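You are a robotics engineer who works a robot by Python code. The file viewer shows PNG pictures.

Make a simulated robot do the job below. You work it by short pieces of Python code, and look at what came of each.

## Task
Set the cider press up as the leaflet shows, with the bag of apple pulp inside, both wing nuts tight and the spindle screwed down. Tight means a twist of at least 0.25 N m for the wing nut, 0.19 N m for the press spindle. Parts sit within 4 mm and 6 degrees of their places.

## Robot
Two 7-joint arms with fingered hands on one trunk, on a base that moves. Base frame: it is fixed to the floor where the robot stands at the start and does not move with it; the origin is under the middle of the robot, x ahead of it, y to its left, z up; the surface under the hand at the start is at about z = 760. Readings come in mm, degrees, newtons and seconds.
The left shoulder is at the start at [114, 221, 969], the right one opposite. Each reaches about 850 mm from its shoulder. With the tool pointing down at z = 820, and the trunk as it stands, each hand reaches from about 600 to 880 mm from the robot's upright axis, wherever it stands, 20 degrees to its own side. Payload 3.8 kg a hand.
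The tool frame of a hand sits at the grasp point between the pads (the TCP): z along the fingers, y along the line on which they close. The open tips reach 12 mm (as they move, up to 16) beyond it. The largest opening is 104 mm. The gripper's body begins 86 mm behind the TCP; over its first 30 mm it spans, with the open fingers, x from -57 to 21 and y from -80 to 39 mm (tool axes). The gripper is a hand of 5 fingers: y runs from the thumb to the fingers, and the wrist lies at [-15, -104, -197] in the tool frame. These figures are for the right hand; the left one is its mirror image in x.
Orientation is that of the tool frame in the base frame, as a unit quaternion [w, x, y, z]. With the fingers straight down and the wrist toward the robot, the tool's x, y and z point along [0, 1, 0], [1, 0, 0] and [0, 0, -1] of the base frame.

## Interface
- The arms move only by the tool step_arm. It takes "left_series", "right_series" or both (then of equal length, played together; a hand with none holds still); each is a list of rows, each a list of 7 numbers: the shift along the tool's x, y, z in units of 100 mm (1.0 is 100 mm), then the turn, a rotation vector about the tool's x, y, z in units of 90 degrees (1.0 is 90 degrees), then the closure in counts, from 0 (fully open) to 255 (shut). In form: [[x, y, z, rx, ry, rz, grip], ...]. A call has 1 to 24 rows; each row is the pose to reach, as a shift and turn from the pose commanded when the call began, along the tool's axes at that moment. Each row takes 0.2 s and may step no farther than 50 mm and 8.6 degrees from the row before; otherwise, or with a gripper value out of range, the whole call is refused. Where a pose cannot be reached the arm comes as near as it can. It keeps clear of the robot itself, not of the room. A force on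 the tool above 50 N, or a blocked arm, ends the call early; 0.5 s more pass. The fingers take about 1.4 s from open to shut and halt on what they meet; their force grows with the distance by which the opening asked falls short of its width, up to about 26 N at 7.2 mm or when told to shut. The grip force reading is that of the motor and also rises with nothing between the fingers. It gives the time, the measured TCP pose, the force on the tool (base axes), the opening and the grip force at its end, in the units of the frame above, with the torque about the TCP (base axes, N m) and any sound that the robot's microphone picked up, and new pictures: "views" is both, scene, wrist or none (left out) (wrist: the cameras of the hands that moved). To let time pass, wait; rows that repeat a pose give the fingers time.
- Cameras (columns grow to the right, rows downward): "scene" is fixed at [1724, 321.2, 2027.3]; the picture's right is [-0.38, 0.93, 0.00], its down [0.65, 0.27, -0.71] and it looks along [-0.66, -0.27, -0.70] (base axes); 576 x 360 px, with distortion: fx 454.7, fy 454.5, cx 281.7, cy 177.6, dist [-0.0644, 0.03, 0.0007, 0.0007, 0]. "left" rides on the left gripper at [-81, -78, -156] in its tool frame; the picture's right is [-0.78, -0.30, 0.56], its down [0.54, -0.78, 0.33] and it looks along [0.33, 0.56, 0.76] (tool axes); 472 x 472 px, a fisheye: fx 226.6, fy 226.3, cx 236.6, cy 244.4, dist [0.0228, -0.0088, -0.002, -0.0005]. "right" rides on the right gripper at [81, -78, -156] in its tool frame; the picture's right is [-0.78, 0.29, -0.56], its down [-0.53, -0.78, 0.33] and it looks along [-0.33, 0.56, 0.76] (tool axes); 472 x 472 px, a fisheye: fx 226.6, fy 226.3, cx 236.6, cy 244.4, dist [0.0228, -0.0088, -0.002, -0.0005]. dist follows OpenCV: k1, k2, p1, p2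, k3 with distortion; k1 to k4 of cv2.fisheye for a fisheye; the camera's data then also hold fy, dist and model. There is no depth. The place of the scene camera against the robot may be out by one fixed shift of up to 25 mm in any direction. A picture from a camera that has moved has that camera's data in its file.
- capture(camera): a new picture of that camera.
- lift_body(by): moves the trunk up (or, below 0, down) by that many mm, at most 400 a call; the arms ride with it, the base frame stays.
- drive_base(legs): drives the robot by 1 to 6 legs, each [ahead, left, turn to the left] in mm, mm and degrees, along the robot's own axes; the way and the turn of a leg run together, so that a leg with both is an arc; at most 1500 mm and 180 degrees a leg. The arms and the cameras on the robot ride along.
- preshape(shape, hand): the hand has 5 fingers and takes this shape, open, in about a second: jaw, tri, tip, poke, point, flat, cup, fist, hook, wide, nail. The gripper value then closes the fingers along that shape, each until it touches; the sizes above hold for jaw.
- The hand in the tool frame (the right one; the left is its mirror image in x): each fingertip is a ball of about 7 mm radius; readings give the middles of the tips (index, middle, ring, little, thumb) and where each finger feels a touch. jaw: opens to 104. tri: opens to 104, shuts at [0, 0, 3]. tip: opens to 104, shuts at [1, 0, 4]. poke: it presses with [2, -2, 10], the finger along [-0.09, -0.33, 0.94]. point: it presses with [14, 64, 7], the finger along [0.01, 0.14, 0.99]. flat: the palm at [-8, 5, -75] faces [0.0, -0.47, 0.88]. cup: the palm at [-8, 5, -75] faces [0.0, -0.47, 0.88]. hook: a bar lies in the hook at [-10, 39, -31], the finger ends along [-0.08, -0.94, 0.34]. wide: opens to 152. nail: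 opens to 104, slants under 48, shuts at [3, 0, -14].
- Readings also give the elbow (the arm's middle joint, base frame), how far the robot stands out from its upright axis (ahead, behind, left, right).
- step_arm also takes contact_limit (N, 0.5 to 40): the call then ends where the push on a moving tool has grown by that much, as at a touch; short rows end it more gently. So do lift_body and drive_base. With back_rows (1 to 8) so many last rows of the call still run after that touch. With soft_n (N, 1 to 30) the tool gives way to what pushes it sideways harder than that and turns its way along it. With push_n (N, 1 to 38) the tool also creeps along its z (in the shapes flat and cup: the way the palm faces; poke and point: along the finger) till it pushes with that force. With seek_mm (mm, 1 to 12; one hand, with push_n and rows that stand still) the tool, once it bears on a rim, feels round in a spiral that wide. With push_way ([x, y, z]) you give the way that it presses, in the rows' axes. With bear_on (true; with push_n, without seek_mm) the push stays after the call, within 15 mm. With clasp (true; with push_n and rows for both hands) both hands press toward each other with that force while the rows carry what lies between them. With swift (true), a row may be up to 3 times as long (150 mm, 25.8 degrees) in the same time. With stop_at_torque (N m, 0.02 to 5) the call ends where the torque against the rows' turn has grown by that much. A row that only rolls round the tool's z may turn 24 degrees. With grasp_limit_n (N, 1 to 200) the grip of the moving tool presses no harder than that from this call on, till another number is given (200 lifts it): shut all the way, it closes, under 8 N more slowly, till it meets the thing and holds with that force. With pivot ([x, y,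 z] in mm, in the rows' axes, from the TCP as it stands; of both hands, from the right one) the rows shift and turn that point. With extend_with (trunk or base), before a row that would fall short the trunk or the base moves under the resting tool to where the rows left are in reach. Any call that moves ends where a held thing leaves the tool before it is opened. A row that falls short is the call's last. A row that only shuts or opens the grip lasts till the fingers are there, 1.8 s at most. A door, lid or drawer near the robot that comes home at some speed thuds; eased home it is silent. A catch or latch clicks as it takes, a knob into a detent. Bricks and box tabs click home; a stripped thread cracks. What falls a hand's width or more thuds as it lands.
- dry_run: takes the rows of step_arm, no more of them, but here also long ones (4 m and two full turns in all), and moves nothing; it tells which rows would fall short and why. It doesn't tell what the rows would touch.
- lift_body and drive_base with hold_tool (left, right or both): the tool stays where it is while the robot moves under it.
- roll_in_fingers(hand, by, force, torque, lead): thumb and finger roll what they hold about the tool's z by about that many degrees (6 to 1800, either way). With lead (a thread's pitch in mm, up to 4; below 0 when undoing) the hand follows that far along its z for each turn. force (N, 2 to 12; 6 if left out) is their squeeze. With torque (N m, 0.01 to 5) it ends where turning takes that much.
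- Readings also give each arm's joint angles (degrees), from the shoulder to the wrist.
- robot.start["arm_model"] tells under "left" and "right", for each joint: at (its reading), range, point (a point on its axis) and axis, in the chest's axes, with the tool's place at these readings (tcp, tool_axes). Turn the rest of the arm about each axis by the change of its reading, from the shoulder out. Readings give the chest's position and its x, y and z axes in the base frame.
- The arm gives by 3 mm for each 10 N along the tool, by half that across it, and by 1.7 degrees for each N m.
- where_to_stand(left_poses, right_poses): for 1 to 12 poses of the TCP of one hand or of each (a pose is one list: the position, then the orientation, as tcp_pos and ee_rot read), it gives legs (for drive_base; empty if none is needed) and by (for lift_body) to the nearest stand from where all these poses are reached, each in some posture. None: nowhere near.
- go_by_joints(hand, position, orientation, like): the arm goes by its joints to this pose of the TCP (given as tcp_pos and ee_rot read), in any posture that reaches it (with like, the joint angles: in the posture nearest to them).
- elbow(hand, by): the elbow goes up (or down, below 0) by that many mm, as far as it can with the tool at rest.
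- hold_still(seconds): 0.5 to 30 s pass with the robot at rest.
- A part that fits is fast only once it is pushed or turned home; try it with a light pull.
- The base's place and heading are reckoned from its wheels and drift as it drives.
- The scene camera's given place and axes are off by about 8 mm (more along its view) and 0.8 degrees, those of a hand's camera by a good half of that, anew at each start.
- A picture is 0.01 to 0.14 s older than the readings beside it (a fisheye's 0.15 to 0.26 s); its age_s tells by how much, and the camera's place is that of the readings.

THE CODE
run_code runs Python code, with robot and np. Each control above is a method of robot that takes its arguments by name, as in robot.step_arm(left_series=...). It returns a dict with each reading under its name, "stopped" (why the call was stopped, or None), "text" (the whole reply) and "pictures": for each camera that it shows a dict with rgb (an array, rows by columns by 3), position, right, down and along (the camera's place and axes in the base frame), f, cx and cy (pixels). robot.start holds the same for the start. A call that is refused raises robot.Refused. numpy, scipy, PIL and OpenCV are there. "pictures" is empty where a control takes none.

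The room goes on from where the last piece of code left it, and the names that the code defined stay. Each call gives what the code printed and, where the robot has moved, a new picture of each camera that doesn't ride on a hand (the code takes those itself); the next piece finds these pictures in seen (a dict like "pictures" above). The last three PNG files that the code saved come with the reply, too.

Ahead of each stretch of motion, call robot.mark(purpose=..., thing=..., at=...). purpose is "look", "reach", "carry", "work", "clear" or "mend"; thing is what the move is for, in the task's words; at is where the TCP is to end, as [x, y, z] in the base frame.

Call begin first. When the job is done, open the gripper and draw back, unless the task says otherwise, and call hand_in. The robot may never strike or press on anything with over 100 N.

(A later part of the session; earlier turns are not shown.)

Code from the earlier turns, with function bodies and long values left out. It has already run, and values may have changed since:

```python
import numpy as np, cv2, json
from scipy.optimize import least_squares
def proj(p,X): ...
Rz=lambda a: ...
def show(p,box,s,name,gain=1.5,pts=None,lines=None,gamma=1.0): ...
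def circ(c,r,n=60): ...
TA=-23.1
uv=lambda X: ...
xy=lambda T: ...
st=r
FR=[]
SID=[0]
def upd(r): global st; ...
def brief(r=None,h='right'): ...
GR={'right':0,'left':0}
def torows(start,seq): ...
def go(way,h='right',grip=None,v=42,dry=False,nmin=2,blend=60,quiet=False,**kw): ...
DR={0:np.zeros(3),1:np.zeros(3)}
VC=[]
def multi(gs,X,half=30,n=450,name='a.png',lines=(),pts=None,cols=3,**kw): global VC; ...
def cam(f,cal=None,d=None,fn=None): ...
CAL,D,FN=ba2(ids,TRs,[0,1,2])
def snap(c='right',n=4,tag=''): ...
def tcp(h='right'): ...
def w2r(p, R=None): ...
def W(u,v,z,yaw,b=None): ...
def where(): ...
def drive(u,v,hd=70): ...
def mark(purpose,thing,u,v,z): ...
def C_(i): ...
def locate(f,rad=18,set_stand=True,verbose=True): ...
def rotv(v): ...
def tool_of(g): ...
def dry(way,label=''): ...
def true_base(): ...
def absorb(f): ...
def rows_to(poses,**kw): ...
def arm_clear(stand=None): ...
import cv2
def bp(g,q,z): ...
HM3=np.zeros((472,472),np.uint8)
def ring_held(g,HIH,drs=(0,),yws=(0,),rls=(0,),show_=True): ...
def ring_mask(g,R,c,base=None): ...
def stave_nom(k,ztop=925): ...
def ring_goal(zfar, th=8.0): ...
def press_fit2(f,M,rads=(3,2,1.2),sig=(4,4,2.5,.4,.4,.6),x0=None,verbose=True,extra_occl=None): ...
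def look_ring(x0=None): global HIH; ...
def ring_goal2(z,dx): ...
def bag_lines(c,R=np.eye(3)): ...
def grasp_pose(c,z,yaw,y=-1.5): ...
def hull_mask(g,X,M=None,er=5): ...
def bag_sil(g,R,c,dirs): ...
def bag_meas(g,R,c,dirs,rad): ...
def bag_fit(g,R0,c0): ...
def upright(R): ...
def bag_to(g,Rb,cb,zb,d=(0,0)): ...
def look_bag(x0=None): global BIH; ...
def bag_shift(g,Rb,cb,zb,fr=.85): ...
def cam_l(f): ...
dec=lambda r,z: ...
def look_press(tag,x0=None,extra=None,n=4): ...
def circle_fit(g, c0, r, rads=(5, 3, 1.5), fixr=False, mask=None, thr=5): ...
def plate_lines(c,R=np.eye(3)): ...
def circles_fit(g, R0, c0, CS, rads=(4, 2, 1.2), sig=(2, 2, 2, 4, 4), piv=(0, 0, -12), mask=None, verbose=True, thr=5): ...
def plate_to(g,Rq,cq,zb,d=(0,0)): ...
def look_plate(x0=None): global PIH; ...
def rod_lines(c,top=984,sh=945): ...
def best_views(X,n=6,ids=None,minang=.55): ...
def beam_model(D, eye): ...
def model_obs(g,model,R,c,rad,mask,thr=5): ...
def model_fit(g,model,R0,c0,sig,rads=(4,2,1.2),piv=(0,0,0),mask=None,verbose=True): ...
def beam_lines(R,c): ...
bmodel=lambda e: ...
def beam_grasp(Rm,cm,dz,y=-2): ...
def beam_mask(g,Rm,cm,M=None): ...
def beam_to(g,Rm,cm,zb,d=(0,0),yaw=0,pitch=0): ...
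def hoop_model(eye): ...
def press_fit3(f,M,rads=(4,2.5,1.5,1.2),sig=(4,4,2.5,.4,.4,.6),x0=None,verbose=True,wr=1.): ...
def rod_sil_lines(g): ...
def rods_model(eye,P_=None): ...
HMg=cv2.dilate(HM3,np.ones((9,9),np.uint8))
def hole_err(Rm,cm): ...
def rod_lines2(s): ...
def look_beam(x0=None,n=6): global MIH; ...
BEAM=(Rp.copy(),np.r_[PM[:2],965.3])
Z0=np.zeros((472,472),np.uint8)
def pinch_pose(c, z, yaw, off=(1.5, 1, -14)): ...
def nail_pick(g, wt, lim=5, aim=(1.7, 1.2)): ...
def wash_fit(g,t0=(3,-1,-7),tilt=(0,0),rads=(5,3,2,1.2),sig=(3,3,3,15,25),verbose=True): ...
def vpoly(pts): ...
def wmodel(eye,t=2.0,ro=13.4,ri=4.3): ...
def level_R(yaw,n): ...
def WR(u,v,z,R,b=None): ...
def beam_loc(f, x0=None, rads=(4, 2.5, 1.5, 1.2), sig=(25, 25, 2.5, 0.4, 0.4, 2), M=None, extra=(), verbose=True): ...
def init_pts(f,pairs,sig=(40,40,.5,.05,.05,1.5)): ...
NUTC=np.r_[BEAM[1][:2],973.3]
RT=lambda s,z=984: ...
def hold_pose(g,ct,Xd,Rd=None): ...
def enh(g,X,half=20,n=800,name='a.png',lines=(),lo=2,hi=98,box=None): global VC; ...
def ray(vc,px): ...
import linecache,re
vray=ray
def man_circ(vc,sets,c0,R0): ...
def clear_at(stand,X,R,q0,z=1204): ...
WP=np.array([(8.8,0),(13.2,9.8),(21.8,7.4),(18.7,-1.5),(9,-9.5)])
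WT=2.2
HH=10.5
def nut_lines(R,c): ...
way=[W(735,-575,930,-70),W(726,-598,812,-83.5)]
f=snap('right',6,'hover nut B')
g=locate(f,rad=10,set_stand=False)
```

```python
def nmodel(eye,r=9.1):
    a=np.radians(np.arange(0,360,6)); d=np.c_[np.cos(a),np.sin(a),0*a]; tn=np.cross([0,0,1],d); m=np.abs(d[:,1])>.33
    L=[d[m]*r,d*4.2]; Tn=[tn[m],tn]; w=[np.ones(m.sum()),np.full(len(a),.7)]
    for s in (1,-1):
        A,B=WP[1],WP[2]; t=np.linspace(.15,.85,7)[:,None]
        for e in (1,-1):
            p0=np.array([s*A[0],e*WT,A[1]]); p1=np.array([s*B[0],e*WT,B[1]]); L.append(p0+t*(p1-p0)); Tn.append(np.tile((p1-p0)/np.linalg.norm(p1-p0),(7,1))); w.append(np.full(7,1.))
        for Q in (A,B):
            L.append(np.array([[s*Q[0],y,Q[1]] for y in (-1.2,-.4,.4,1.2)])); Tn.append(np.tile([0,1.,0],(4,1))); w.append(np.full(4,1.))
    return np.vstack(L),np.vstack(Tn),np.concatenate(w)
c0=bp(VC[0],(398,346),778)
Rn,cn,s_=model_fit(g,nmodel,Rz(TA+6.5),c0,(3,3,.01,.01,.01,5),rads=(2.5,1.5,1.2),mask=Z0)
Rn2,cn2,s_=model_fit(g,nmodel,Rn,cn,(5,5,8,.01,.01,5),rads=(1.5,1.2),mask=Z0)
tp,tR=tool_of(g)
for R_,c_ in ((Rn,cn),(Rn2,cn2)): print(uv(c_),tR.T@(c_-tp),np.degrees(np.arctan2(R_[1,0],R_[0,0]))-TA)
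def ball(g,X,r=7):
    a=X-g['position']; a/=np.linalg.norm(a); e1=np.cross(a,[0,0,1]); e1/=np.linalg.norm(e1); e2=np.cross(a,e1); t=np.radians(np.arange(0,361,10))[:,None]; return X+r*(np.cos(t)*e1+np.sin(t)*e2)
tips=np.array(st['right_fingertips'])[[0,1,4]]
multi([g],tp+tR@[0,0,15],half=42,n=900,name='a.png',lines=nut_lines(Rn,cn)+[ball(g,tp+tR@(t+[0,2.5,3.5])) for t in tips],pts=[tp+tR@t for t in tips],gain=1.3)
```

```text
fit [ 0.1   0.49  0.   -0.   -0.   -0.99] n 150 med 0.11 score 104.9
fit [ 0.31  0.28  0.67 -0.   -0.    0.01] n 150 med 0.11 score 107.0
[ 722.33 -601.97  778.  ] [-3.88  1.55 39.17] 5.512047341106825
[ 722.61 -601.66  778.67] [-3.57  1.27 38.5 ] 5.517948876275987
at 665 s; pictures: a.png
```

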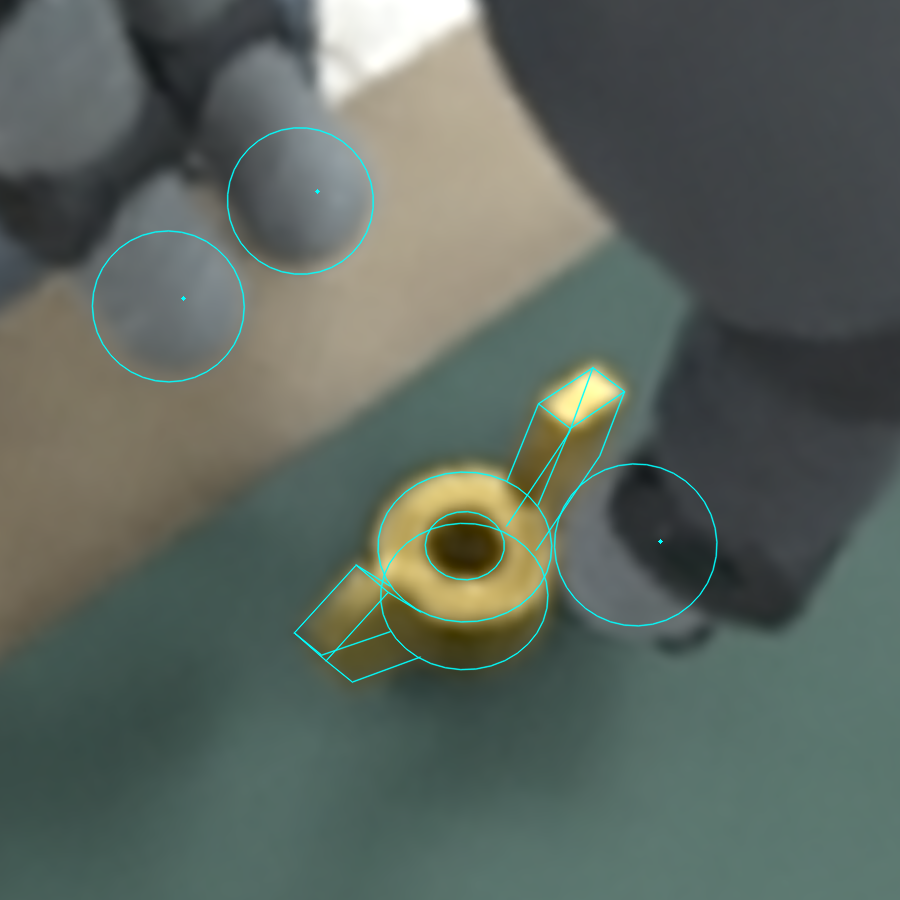

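```python
G=GR['right']; dx,dy=-4.7,-2.1
upd(robot.step_arm(right_series=[[dx*a/100,dy*a/100,z/100,0,0,1.1*a/90,G] for a,z in ((.7,6),(1,17),(1,26),(1,30))])); print(st['stopped'],st['right_force'],st['right_tcp_pos'],st.get('right_touch'))
f=snap('right',4,'nut B nearly down'); g=cam(f); tp,tR=tool_of(g)
Rn,cn,s_=model_fit(g,nmodel,Rn,cn,(4,4,3,.01,.01,3),rads=(4,2,1.2),mask=Z0); print(uv(cn),tR.T@(cn-tp))
tips=np.array(st['right_fingertips'])[[0,1,4]]
multi([g],tp+tR@[0,0,8],half=36,n=800,name='a.png',lines=nut_lines(Rn,cn)+[ball(g,tp+tR@(t+[0,2.5,3.5])) for t in tips],gain=1.3)
```

```text
None [-0.3, 0.3, 0.4] [599.1, -731.4, 787.5] None
fit [-0.4   0.85 -2.38  0.   -0.   -0.29] n 150 med 0.18 score 101.0
[ 721.85 -601.16  775.62] [ 0.01  3.22 11.66]
at 666 s; pictures: scene, a.png
```

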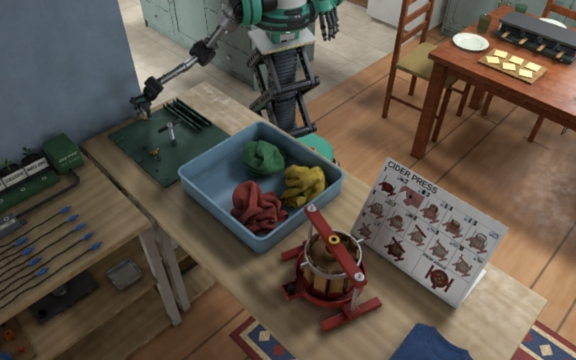

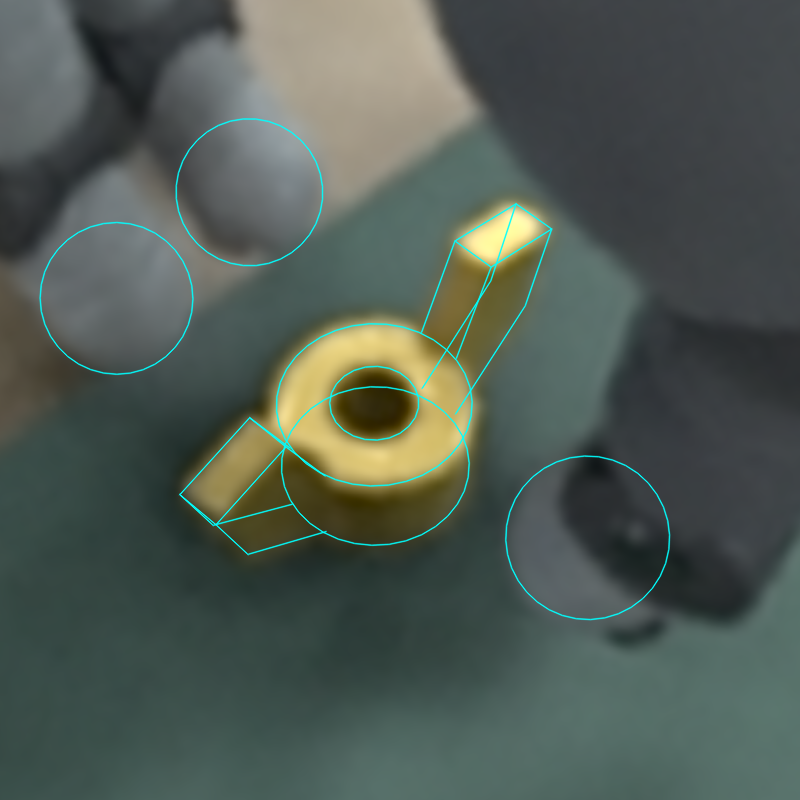

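```python
upd(robot.step_arm(right_series=[[-.004,-.006,z/100,0,0,0,G] for z in (2,3.5,3.5,3.5)],push_n=2)); print(st['stopped'],st['right_force'],st['right_tcp_pos'],st.get('right_touch'))
f=snap('right',4,'nut B down'); g=cam(f); tp,tR=tool_of(g)
Rn,cn,s_=model_fit(g,nmodel,Rn,cn,(4,4,3,.01,.01,3),rads=(4,2,1.2),mask=Z0); print(uv(cn),tR.T@(cn-tp))
tips=np.array(st['right_fingertips'])[[0,1,4]]
multi([g],tp+tR@[0,0,8],half=36,n=700,name='a.png',lines=nut_lines(Rn,cn)+[ball(g,tp+tR@(t+[0,2.5,3.5])) for t in tips],gain=1.3)
```

```text
None [-0.2, -0.3, 1.0] [598.1, -729.8, 780.8] [None, None, None, None, [3.7, -29.0, 12.3]]
fit [-0.9  -0.24 -0.16  0.   -0.    0.4 ] n 150 med 0.12 score 99.5
[ 720.97 -601.49  775.46] [-0.43  4.75  5.81]
at 667 s; pictures: scene, a.png
```

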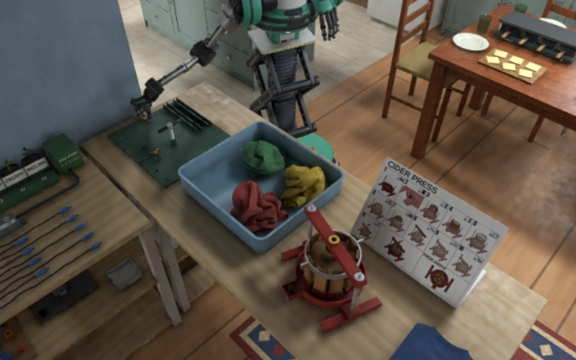

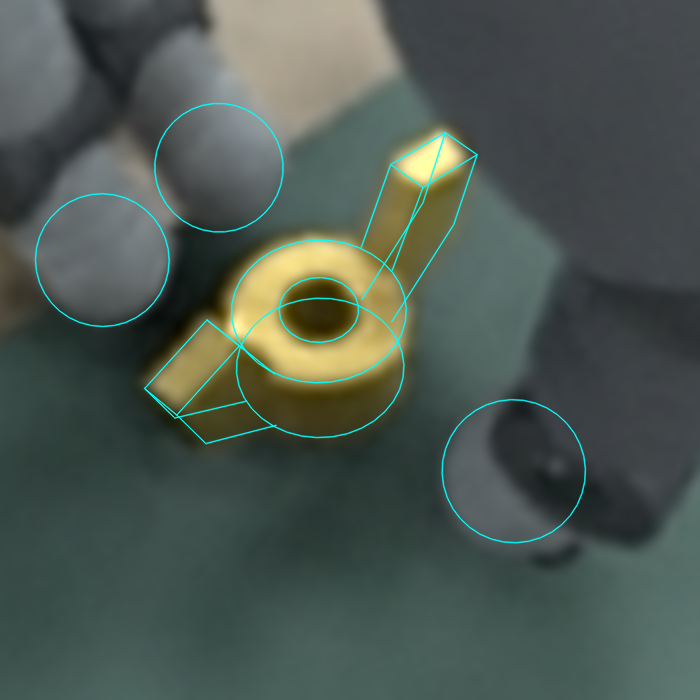

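```python
upd(robot.step_arm(right_series=[[-.005,.005,0,0,0,0,255]]*5,push_n=2,grasp_limit_n=8)); GR['right']=255; brief(); print(st['right_fingertips'])
mark('carry','wing nut',724,395,990)
p,R_=tcp(); rows_to([(p+[0,0,z],R_) for z in (6,16,30)]); print(st['right_opening'],st.get('right_touch'))
f=snap('right',6,'nut B lifted'); g=cam(f); tp,tR=tool_of(g)
Rn,cn,s_=model_fit(g,nmodel,Rn,tp+tR@[0,4,5.5],(4,4,2,8,8,8),rads=(4,2,1.2),mask=Z0); print(tR.T@(cn-tp),uv(Rn[:,2]),uv(Rn[:,0]))
tips=np.array(st['right_fingertips'])[[0,1,4]]
multi([g],tp+tR@[0,0,8],half=32,n=700,name='a.png',lines=nut_lines(Rn,cn),gain=1.3); multi([g],tp+tR@[0,0,8],half=32,n=700,name='b.png',gain=1.3)
```

```text
t 669.7 stop None | uv [ 835.5 -438.8  779.8] yaw -73.4 zaxis [ 0.  0. -1.] F [-0.1, 0.1, 1.6] T [-0.04, -0.01, -0.02] open 9.0 gf 8.0
   q [-13.3, 32.6, 55.8, 80.6, -3.2, -102.7, 96.5] elbow [ 498. -486.  971.] base [-57.3, -412.8, 57.4] chestz 1196.8
   >> right_touch: [[6.6, 8.5, 5.4], [-6.1, 7.2, 3.4], -, -, [2.4, -8.1, 3.6]]
   >> right joints allow a turn about the tool's z of: [70.0, -190.0]
   >> stops so far: 1
[[8.5, 11.9, 4.3], [-7.4, 11.5, 4.5], [-24.6, -6.4, -64.1], [-36.6, -6.6, -68.3], [-0.1, -12.6, 3.8]]
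    None F [0.3, 0.4, -0.1] z 810.1 []
8.9 [[6.1, 7.7, 4.4], [-6.1, 7.4, 3.5], None, None, [2.1, -8.1, 3.4]]
fit [ 0.3   0.02  0.15  4.26  0.19 -5.64] n 139 med 0.16 score 76.1
[0.3  3.98 5.35] [ 0.01 -0.07  1.  ] [ 1.   -0.   -0.01]
at 671 s; pictures: scene, a.png, b.png
```

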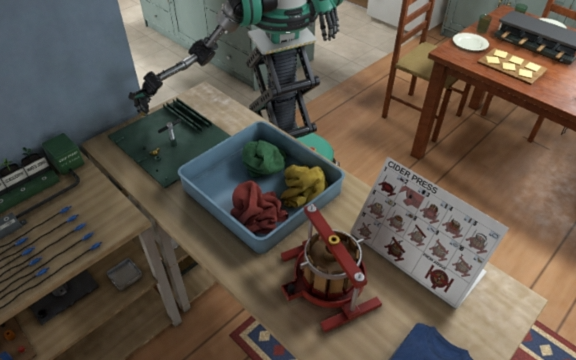

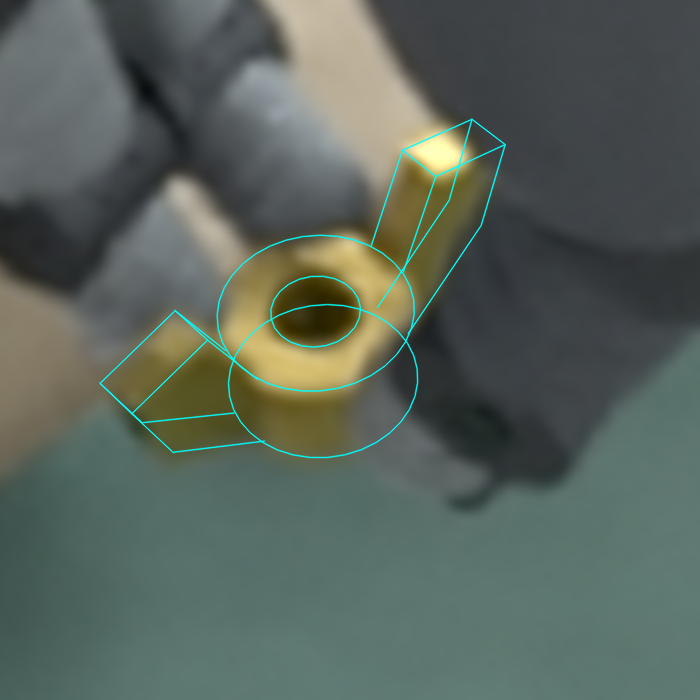

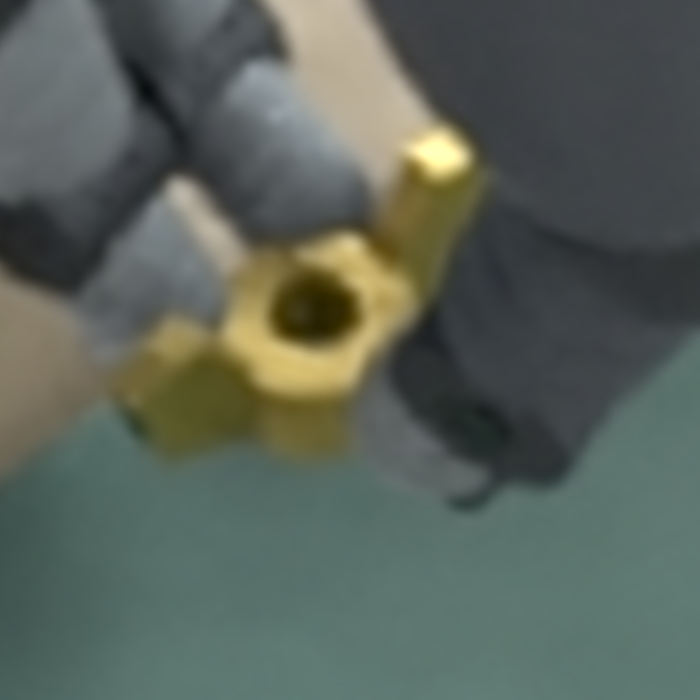

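```python
b=true_base()
def turn_way(u,v,z,y0,y1,step=45):
    n=max(1,int(np.ceil(abs(y1-y0)/step))); return [W(u,v,z,y) for y in np.linspace(y0,y1,n+1)[1:]]
for off in ((700,40),(700,0),(690,90),(740,40)):
  for y0 in (100,130):
    u_,v_=b[0]+off[0],b[1]+off[1]
    poses=[W(730,-590,930,-70),W(u_,v_-60,1020,-10),W(u_,v_,1030,50),W(u_,v_,1030,y0),W(u_,v_,1000,y0)]+turn_way(u_,v_,1000,y0,-90,30)
    r=robot.dry_run(right_series=torows(tcp(),[(p[0],p[1],255) for p in poses])); print(off,y0,len(poses),r['text'].split('\nright fingertips')[0])
```

```text
(700, 40) 100 12 right hand would fall short: row 4, 5, 6 (row 4: joint 6, 7 at its end (1 is at the shoulder); short by 3.0 mm and 78.0 degrees; another posture of the arm reaches the last pose; with extend_with the robot looks for a place from which the rows are in reach)
(700, 40) 130 13 right hand would fall short: row 4, 5, 6, 7 (row 4: joint 6, 7 at its end (1 is at the shoulder); short by 1.0 mm and 49.0 degrees; another posture of the arm reaches the last pose; with extend_with the robot looks for a place from which the rows are in reach)
(700, 0) 100 12 right hand would fall short: row 4, 5, 6 (row 4: joint 6, 7 at its end (1 is at the shoulder); short by 2.0 mm and 72.0 degrees; another posture of the arm reaches the last pose; with extend_with the robot looks for a place from which the rows are in reach)
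(700, 0) 130 13 right hand would fall short: row 4, 5, 6, 7 (row 4: joint 6, 7 at its end (1 is at the shoulder); short by 1.0 mm and 43.0 degrees; another posture of the arm reaches the last pose; with extend_with the robot looks for a place from which the rows are in reach)
(690, 90) 100 12 right hand would fall short: row 4, 5, 6 (row 4: joint 6, 7 at its end (1 is at the shoulder); short by 2.0 mm and 85.0 degrees; another posture of the arm reaches the last pose; with extend_with the robot looks for a place from which the rows are in reach)
(690, 90) 130 13 right hand would fall short: row 4, 5, 6, 7 (row 4: joint 6, 7 at its end (1 is at the shoulder); short by 1.0 mm and 56.0 degrees; another posture of the arm reaches the last pose; with extend_with the robot looks for a place from which the rows are in reach)
(740, 40) 100 12 right hand would fall short: row 4, 5, 6 (row 4: joint 5, 6 at its end (1 is at the shoulder); short by 0.0 mm and 116.0 degrees; another posture of the arm reaches the last pose; with extend_with the robot looks for a place from which the rows are in reach)
(740, 40) 130 13 right hand would fall short: row 4, 5, 6, 7 (row 4: joint 5, 6 at its end (1 is at the shoulder); short by 2.0 mm and 84.0 degrees; another posture of the arm reaches the last pose; with extend_with the robot looks for a place from which the rows are in reach)
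at 671 s; pictures: scene
```

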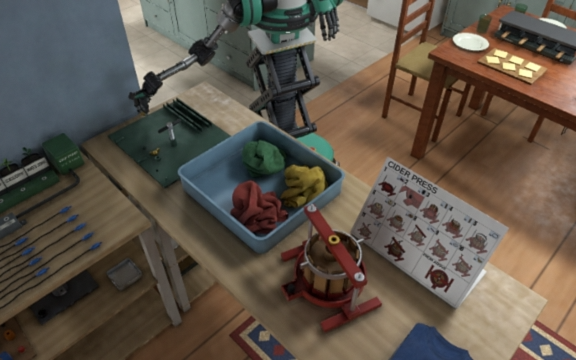

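```python
for off in ((700,40),(700,-40),(740,-40),(780,40),(690,120)):
    u_,v_=b[0]+off[0],b[1]+off[1]
    pre=[W(730,-590,930,-70),W(u_,v_-60,1020,-30),W(u_,v_,1000,0)]
    for nm,seq_ in (('ccw',turn_way(u_,v_,1000,0,180,10)),('cw',turn_way(u_,v_,1000,0,-180,10))):
        r=robot.dry_run(right_series=torows(tcp(),[(p[0],p[1],255) for p in pre+seq_])); t_=r['text'].split('\nright fingertips')[0]
        m=re.search(r'row (\d+): ([^;]*);',t_); print(off,nm,((int(m.group(1))-4)*10,m.group(2)) if m else t_)
```

```text
(700, 40) ccw (90, 'joint 6, 7 at its end (1 is at the shoulder)')
(700, 40) cw every row is in reach
(700, -40) ccw (90, 'joint 6, 7 at its end (1 is at the shoulder)')
(700, -40) cw every row is in reach
(740, -40) ccw (90, 'joint 5, 6 at its end (1 is at the shoulder)')
(740, -40) cw (160, 'joint 5, 6 at its end (1 is at the shoulder)')
(780, 40) ccw (90, 'joint 6 at its end (1 is at the shoulder)')
(780, 40) cw (120, 'joint 6 at its end (1 is at the shoulder)')
(690, 120) ccw (90, 'joint 6, 7 at its end (1 is at the shoulder)')
(690, 120) cw (170, 'joint 6, 7 at its end (1 is at the shoulder)')
at 671 s; pictures: scene
```

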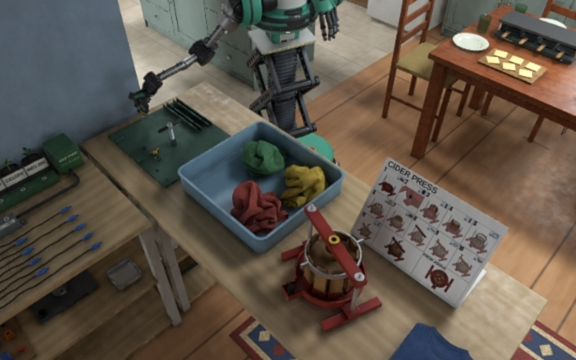

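```python
u_,v_=b[0]+700,b[1]+40
go([W(728,-595,920,-65),W(u_+5,v_-70,1015,-5),W(u_,v_,1040,70)],v=40)
print(st.get('right_touch')); arm_clear((24,355))
```

```text
t 675.9 stop None | uv [ 788.5 -228.9 1041.2] yaw 80.8 zaxis [ 0.01  0.   -1.  ] F [0.4, -0.4, -0.7] T [-0.01, 0.03, -0.02] open 8.9 gf 8.0
   q [-22.3, 53.2, 73.0, 96.2, 75.4, -95.1, -29.5] elbow [ 568. -509. 1057.] base [-57.3, -412.8, 57.4] chestz 1200.3
   >> right_touch: [[6.2, 7.7, 3.9], [-6.2, 7.0, 4.0], -, -, [1.4, -8.3, 3.8]]
   >> right joints allow a turn about the tool's z of: [110.0, -70.0]
   >> stops so far: 1
[[6.2, 7.7, 3.9], [-6.2, 7.0, 4.0], None, None, [1.4, -8.3, 3.8]]
elbow [ 456.  167. 1056.] to leaflet 240 lowest over table 1056
at 676 s; pictures: scene
```

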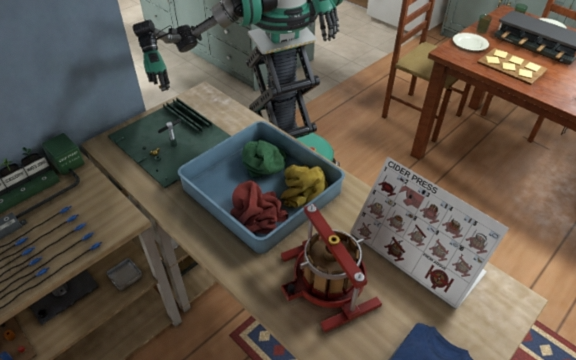

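```python
drive(32,362)
f=snap('right',6,'nutB over right rod'); g=cam(f)
show(g,(0,0,472,472),2,'b.png',gain=1.3,lines=rod_lines2(-1)+beam_lines(*BEAM));
```

```text
t 681.7 stop None | uv [ 643.7  560.8 1046. ] yaw 81.8 zaxis [ 0.01 -0.   -1.  ] F [0.3, 0.1, 0.1] T [0.0, 0.02, 0.03] open 9.0 gf 8.1
   q [-22.3, 53.2, 73.1, 96.2, 75.4, -95.2, -29.4] elbow [ 430.  278. 1058.] base [112.7, 356.8, 58.6] chestz 1202.9
   >> right_touch: [[4.6, 7.9, 4.0], [-7.3, 7.3, 4.5], -, -, [0.8, -8.0, 3.4]]
   >> stops so far: 1
base [-36.32 372.41  81.7 ] sid 36
at 682 s; pictures: scene, b.png
```

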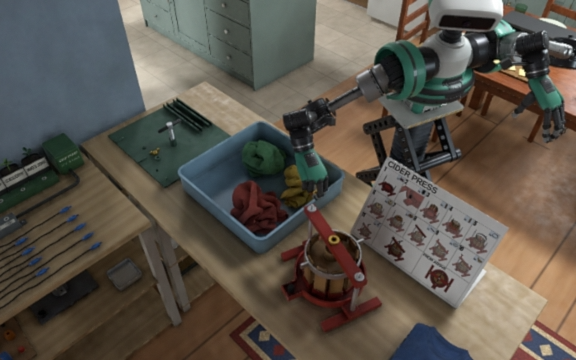

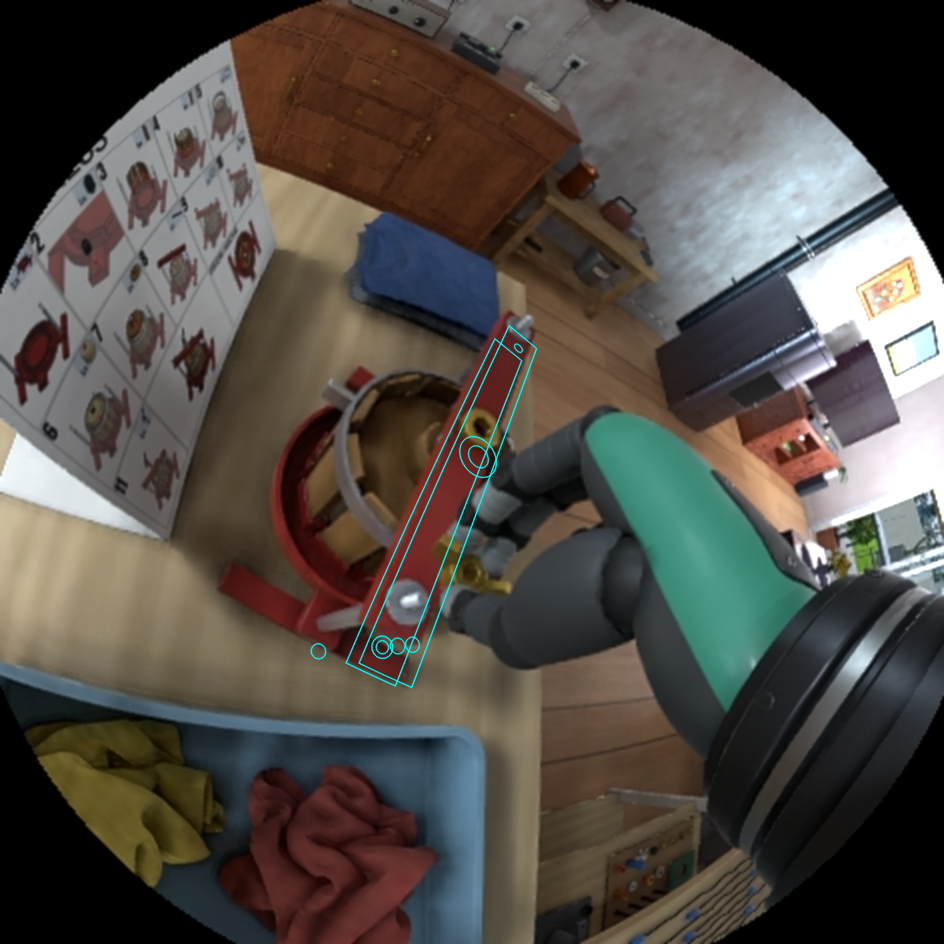

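```python
HMn=((HMg>0)|(HM3>0)).astype(np.uint8); cv2.circle(HMn,(235,286),26,1,-1)
x0=init_pts(f,[(NUTC,(481/2,426/2)),(RT(-1,968),(405/2,601/2)),(RT(1,968),(520/2,326/2))]); print(x0)
FN[f['i']]=beam_loc(f,x0,M=HMn); absorb(f); g=C_(f['i']); print(DR[SID[0]],FN[f['i']],true_base(),where())
tp,tR=tool_of(g)
NT=(cam(FR[225]),); g0=cam(FR[225]); tp0,tR0=tool_of(g0); RnT,cnT=tR0.T@Rn,tR0.T@(cn-tp0); print(RnT.round(2),cnT)
show(g,(90,140,330,380),4,'b.png',gain=1.3,lines=rod_lines2(-1)+rod_lines2(1)+beam_lines(*BEAM))
multi([g,g],np.array([tp+tR@[0,0,8],RT(-1,972)]),half=30,n=600,name='a.png',lines=nut_lines(tR@RnT,tp+tR@cnT)+[circ(RT(-1,984),4,24),circ(RT(-1,968),13.4,48)],gain=1.3)
```

```text
[ -7.52 -24.02  -0.01  -0.     0.    -0.09]
frame 226 fn [-13.2  -21.82  -0.36  -0.27  -0.76  -0.46] n [256, 39, 63] med 0.21
[  -1.92 -179.89  -11.4 ] [ 0.    0.   -0.36 -0.26 -0.76  0.  ] [  8.66 344.34  70.3 ] [ 712.01  395.46 1045.21   70.47]
[[ 1.    0.1  -0.  ]
 [ 0.1  -0.99  0.07]
 [ 0.01 -0.07 -1.  ]] [0.3  3.98 5.35]
at 682 s; pictures: b.png, a.png
```

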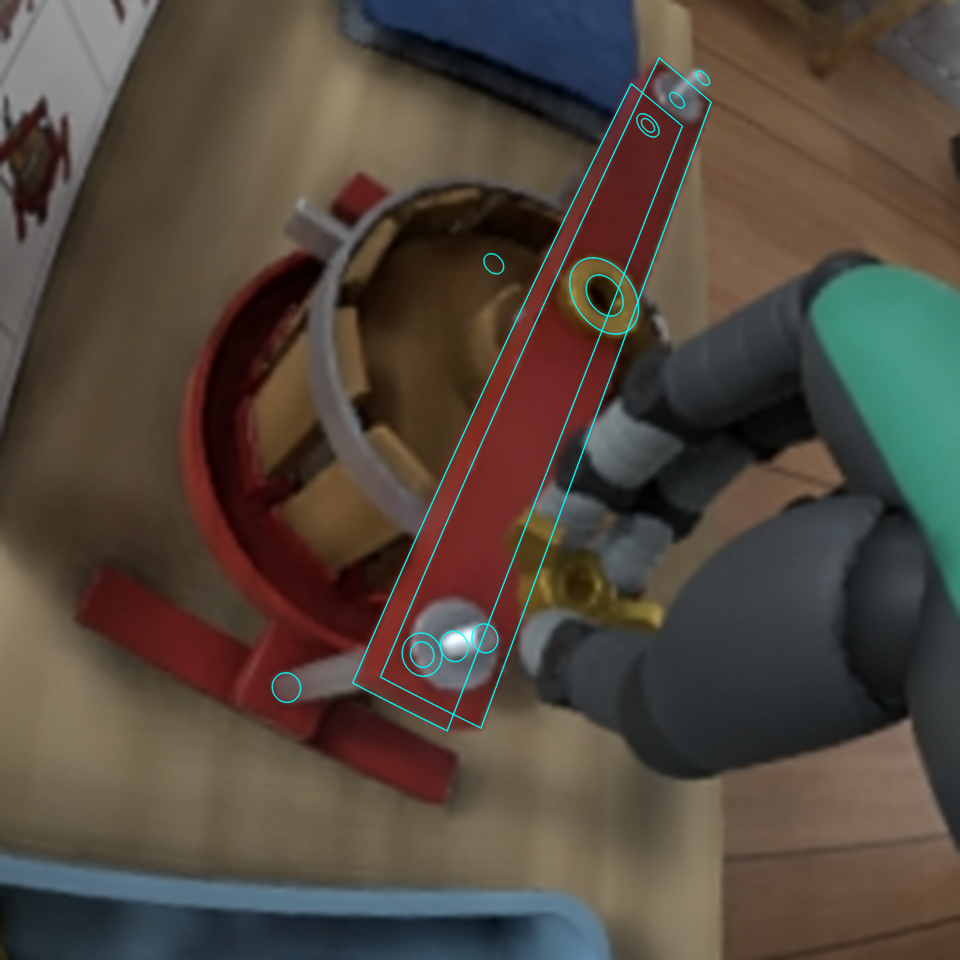

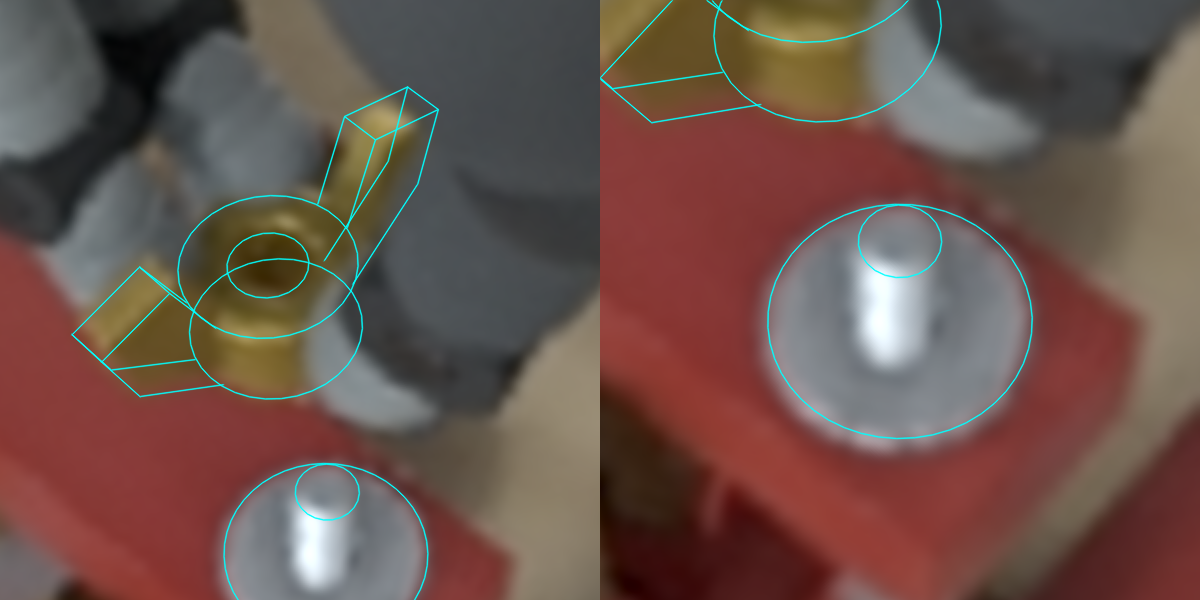

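```python
NB=np.array([0.2,3.5,15.8]); nN=np.array([0,.035,-1.]); nN/=np.linalg.norm(nN)
RL=level_R(70,nN); off=bp(VC[1],(891,327),968)-RT(-1,968); print('washer off',uv(off))
go([hold_pose(g,NB,RT(-1,1010)+off*.5,RL)+(8,),hold_pose(g,NB,RT(-1,990)+off*.5,RL)],v=16)
f=snap('right',8,'nutB above rod'); FN[f['i']]=beam_loc(f,FN[f['i']-1],rads=(3,2,1.2),sig=(3,3,3,.4,.4,.6),M=HMn); g=C_(f['i']); tp,tR=tool_of(g); c=tp+tR@NB; print(uv(c),uv(RT(-1)))
multi([g],c,half=28,n=800,name='a.png',lines=nut_lines(tR@RnT,tp+tR@cnT)+[circ(RT(-1,984),4,24),circ(RT(-1,968),13.4,48),circ(RT(-1,968),4,24)],gain=1.3); multi([g],c,half=28,n=800,name='b.png',gain=1.3)
```

```text
washer off [-1.25  0.45  0.  ]
t 683.8 stop None | uv [ 650.6  556.7 1004.9] yaw 81.3 zaxis [-0.01  0.04 -1.  ] F [-1.3, -1.0, -0.3] T [-0.02, 0.0, 0.01] open 9.0 gf 8.1
   q [-21.5, 48.8, 70.4, 94.3, 74.5, -90.5, -33.4] elbow [ 418.  274. 1040.] base [112.5, 356.3, 58.6] chestz 1202.9
   >> right_touch: [[5.4, 8.1, 3.9], [-7.3, 7.1, 4.1], -, -, [1.0, -7.6, 3.0]]
   >> right joints allow a turn about the tool's z of: [130.0, -130.0]
   >> stops so far: 1
frame 227 fn [ 2.12  1.87 -3.16 -0.05 -0.99  0.26] n [259, 38, 69] med 0.23
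[724.67 397.76 988.15] [723.61 395.24 984.  ]
at 684 s; pictures: scene, a.png, b.png
```

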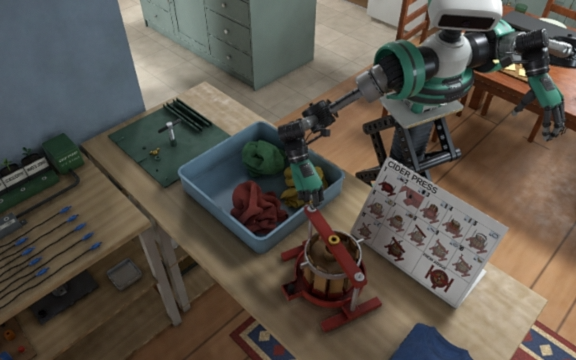

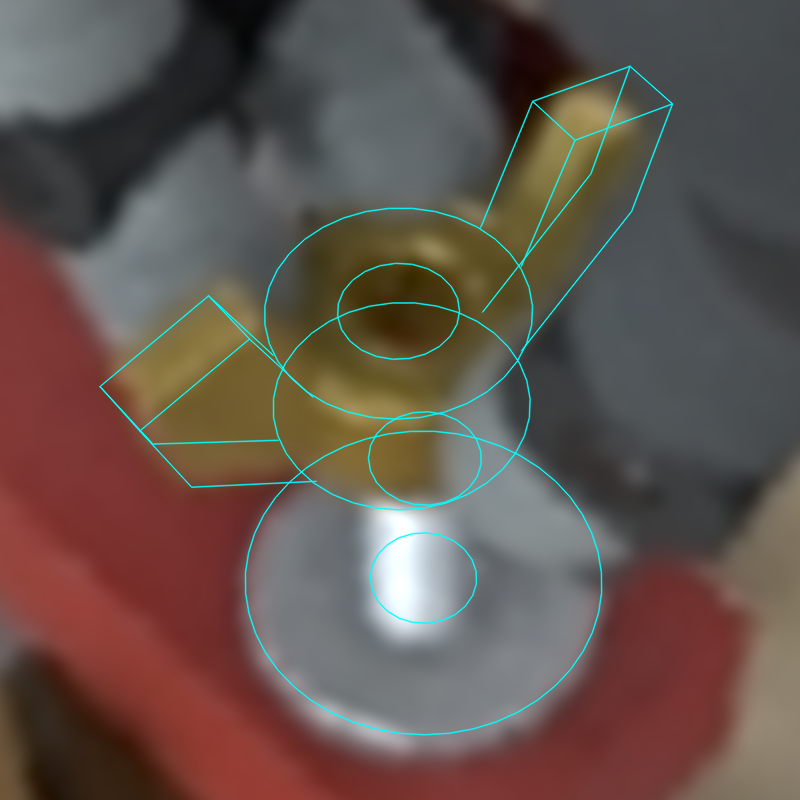

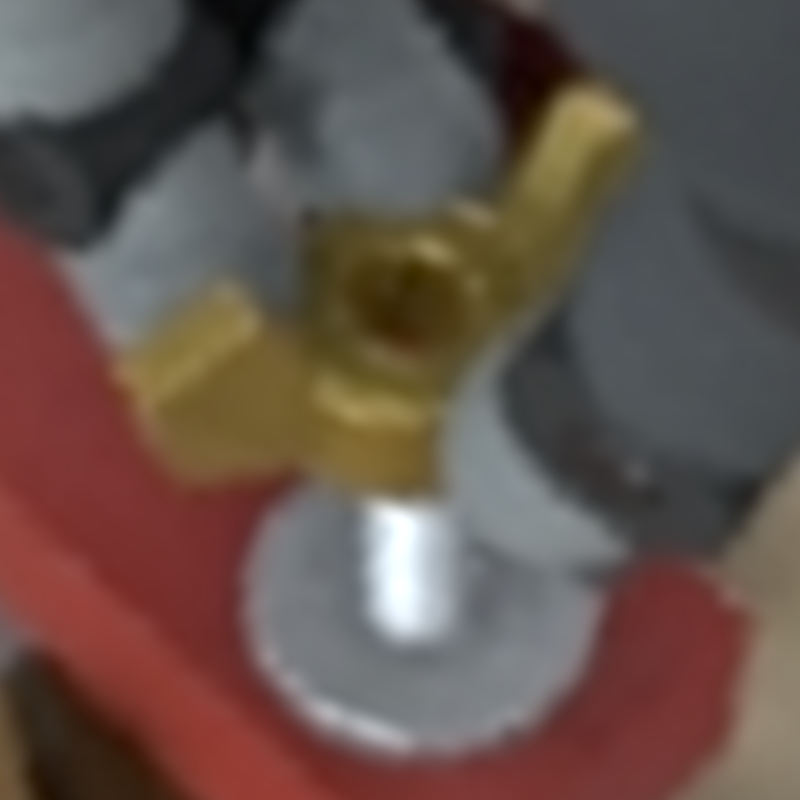

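```python
Xr=bp(VC[0],(413,600),968)
for zn in (987,988.7,990.5): print(zn,uv(Xr-bp(VC[0],(402,396),zn)))
dl=Xr-bp(VC[0],(402,396),988.7); dl[2]=0
dl=w2r(dl)-w2r(np.zeros(3)); p,R_=tcp(); z0=p[2]
r=rows_to([(p+dl*k+[0,0,-z],R_) for k,z in ((.8,0),(1,.5),(1,2),(1,3.5),(1,5),(1,6.5),(1,8),(1,9.5),(1,11))],contact_limit=3)
print('went down',z0-st['right_tcp_pos'][2],st.get('right_touch'))
f=snap('right',8,'nutB on rod'); FN[f['i']]=beam_loc(f,FN[f['i']-1],rads=(3,2,1.2),sig=(3,3,3,.4,.4,.6),M=HMn); g=C_(f['i']); tp,tR=tool_of(g); c=tp+tR@NB; print(uv(c),uv(RT(-1)))
multi([g],c,half=28,n=800,name='a.png',lines=nut_lines(tR@RnT,tp+tR@cnT)+[circ(RT(-1,968),13.4,48),circ(RT(-1,968),4,24)],gain=1.3); multi([g],c,half=28,n=800,name='b.png',gain=1.3)
```

```text
987 [ -4.28  -3.1  -19.  ]
988.7 [ -3.2   -2.55 -20.7 ]
990.5 [ -2.06  -1.98 -22.5 ]
    stopped in row 7 (right hand F [0.2, 0.7, -0.5] z 1004.8 []
went down 0.24624126550043002 [[5.4, 7.9, 3.4], [-6.0, 7.2, 3.6], None, None, [1.1, -8.3, 2.5]]
frame 228 fn [ 1.62  2.93 -3.07 -0.18 -0.92  0.23] n [260, 42, 75] med 0.22
[720.8  395.01 987.31] [723.61 395.24 984.  ]
at 686 s; pictures: scene, a.png, b.png
```

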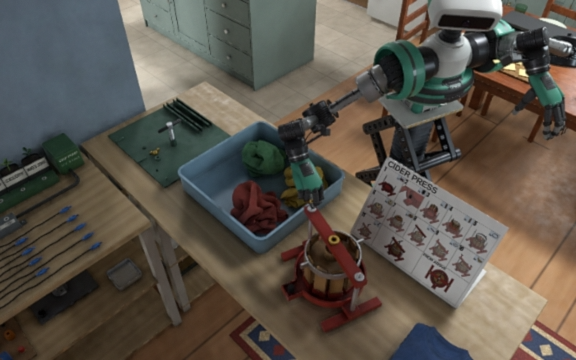

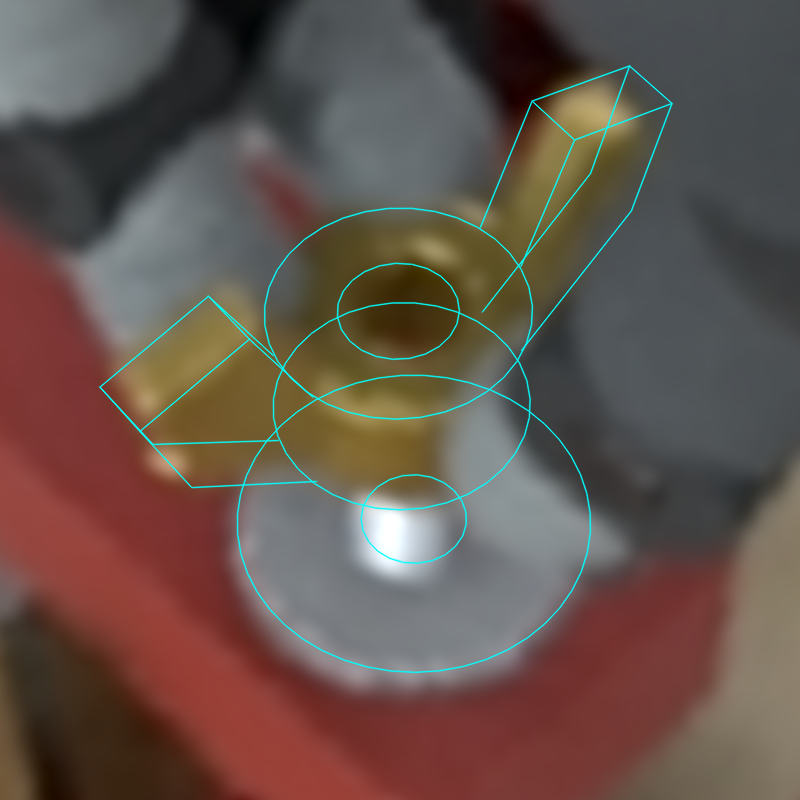

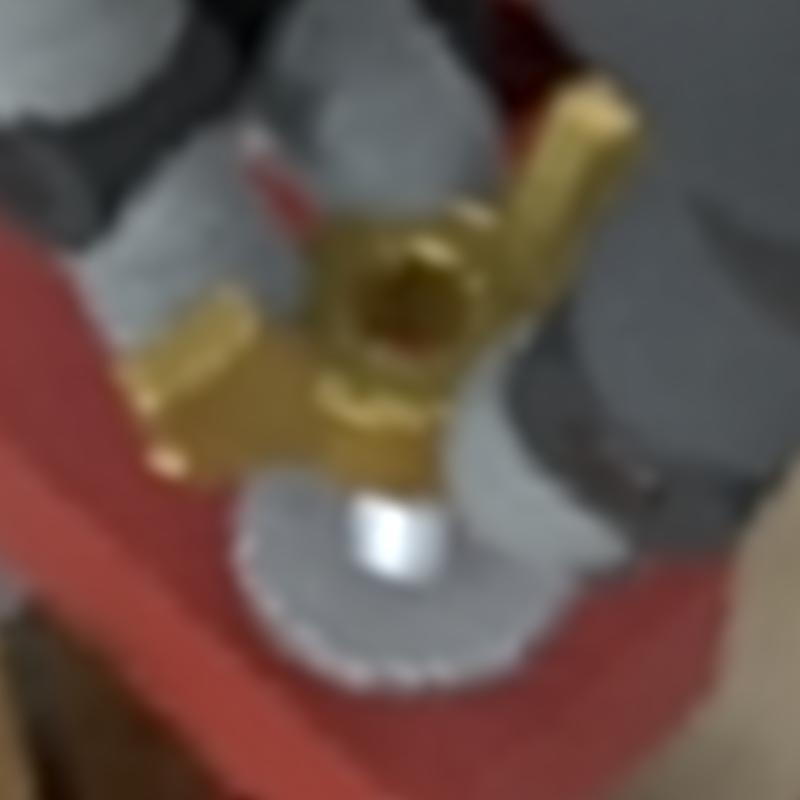

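```python
z0=st['right_tcp_pos'][2]
upd(robot.step_arm(right_series=[[0,0,0,0,0,0,255]]*5,push_n=3,bear_on=True)); print(st['stopped'],st['right_force'],st['right_ft_torque'],'down',round(z0-st['right_tcp_pos'][2],1),st.get('right_touch')); print([l for l in st['text'].split('\n') if not l.startswith(('left','right','chest','time','robot','trunk','stands'))])
f=snap('right',8,'nutB pressed on rod'); FN[f['i']]=beam_loc(f,FN[f['i']-1],rads=(3,2,1.2),sig=(3,3,3,.4,.4,.6),M=HMn); g=C_(f['i']); tp,tR=tool_of(g); c=tp+tR@NB; print(uv(c),uv(RT(-1)))
multi([g],c,half=28,n=800,name='b.png',gain=1.3)
```

```text
None [0.5, 0.3, 1.9] [0.01, 0.01, -0.02] down 3.7 [[5.5, 8.1, 4.0], [-4.6, 6.8, 5.2], None, None, [1.0, -8.2, 3.5]]
['stops so far: 1']
frame 229 fn [ 2.98  3.29 -3.1  -0.01 -0.93  0.18] n [256, 39, 73] med 0.22
[720.48 396.38 983.92] [723.61 395.24 984.  ]
at 687 s; pictures: scene, b.png
```

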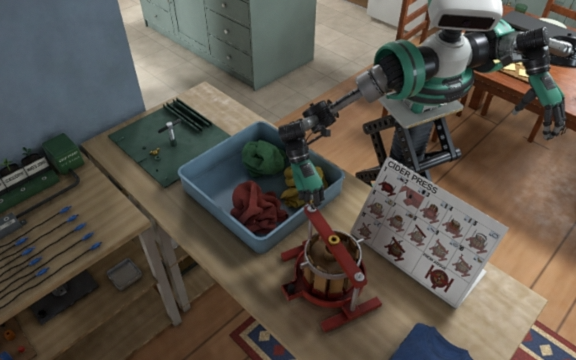

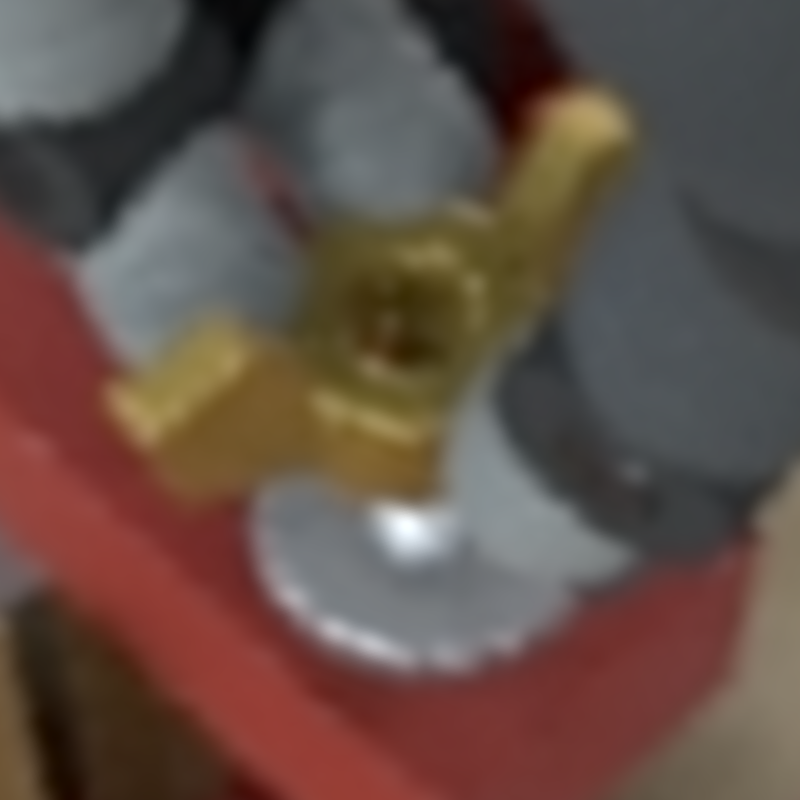

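```python
def nut_pnp(vc,pairs,R0,c0,sig=(3,3,1.2,15,15,15)):
    sig=np.array(sig,float); Lm=np.array([p[0] for p in pairs],float); Q=np.array([p[1] for p in pairs],float)
    def unp(x): return R0@rotv(x[3:]),c0+x[:3]
    def fun(x):
        R,c=unp(x); return np.r_[((proj(vc,Lm@R.T+c)-Q)/6).ravel(),x/sig]
    s=least_squares(fun,np.zeros(6)); print('rms px',(np.sqrt((s.fun[:-6]**2).mean())*6).round(1),'x',s.x.round(1)); return unp(s.x)
R0=tR@RnT; c0=tp+tR@cnT; eye=R0.T@(g['position']-c0); print(eye); sn=np.sign(eye[1]); eh=np.r_[eye[:2]/np.linalg.norm(eye[:2]),0]
A,B,Cc=WP[1],WP[2],WP[3]
pairs=[((A[0],-sn*WT,A[1]),(215,320)),((A[0],sn*WT,A[1]),(250,347)),((B[0],sn*WT,B[1]),(148,445)),((B[0],-sn*WT,B[1]),(108,402)),((Cc[0],sn*WT,Cc[1]),(188,503)),((0,0,0),(398,322)),((-A[0],-sn*WT,A[1]),(530,117)),((-A[0],sn*WT,A[1]),(573,158)),(eh*9+[0,0,-HH],(395,503)),(eh*9,(392,428))]
Rn,cn=nut_pnp(VC[0],pairs,R0,c0); print('axis',uv(Rn[:,2]),'in tool',tR.T@Rn[:,2],'bottom',uv(cn-HH*Rn[:,2]),tR.T@(cn-HH*Rn[:,2]-tp))
multi([g],c,half=28,n=800,name='a.png',lines=nut_lines(Rn,cn)+[circ(RT(-1,966.5),13.4,48),circ(RT(-1,966.5),4,24)],gain=1.3)
```

```text
[ 72.08  98.69 155.27]
rms px 5.0 x [ 0.2  0.4 -1.2 -4.4 -0.3  0.9]
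axis [-0.02 -0.04  1.  ] in tool [ 0. -0. -1.] bottom [720.63 397.32 982.72] [ 0.38  4.38 17.04]
at 687 s; pictures: a.png
```

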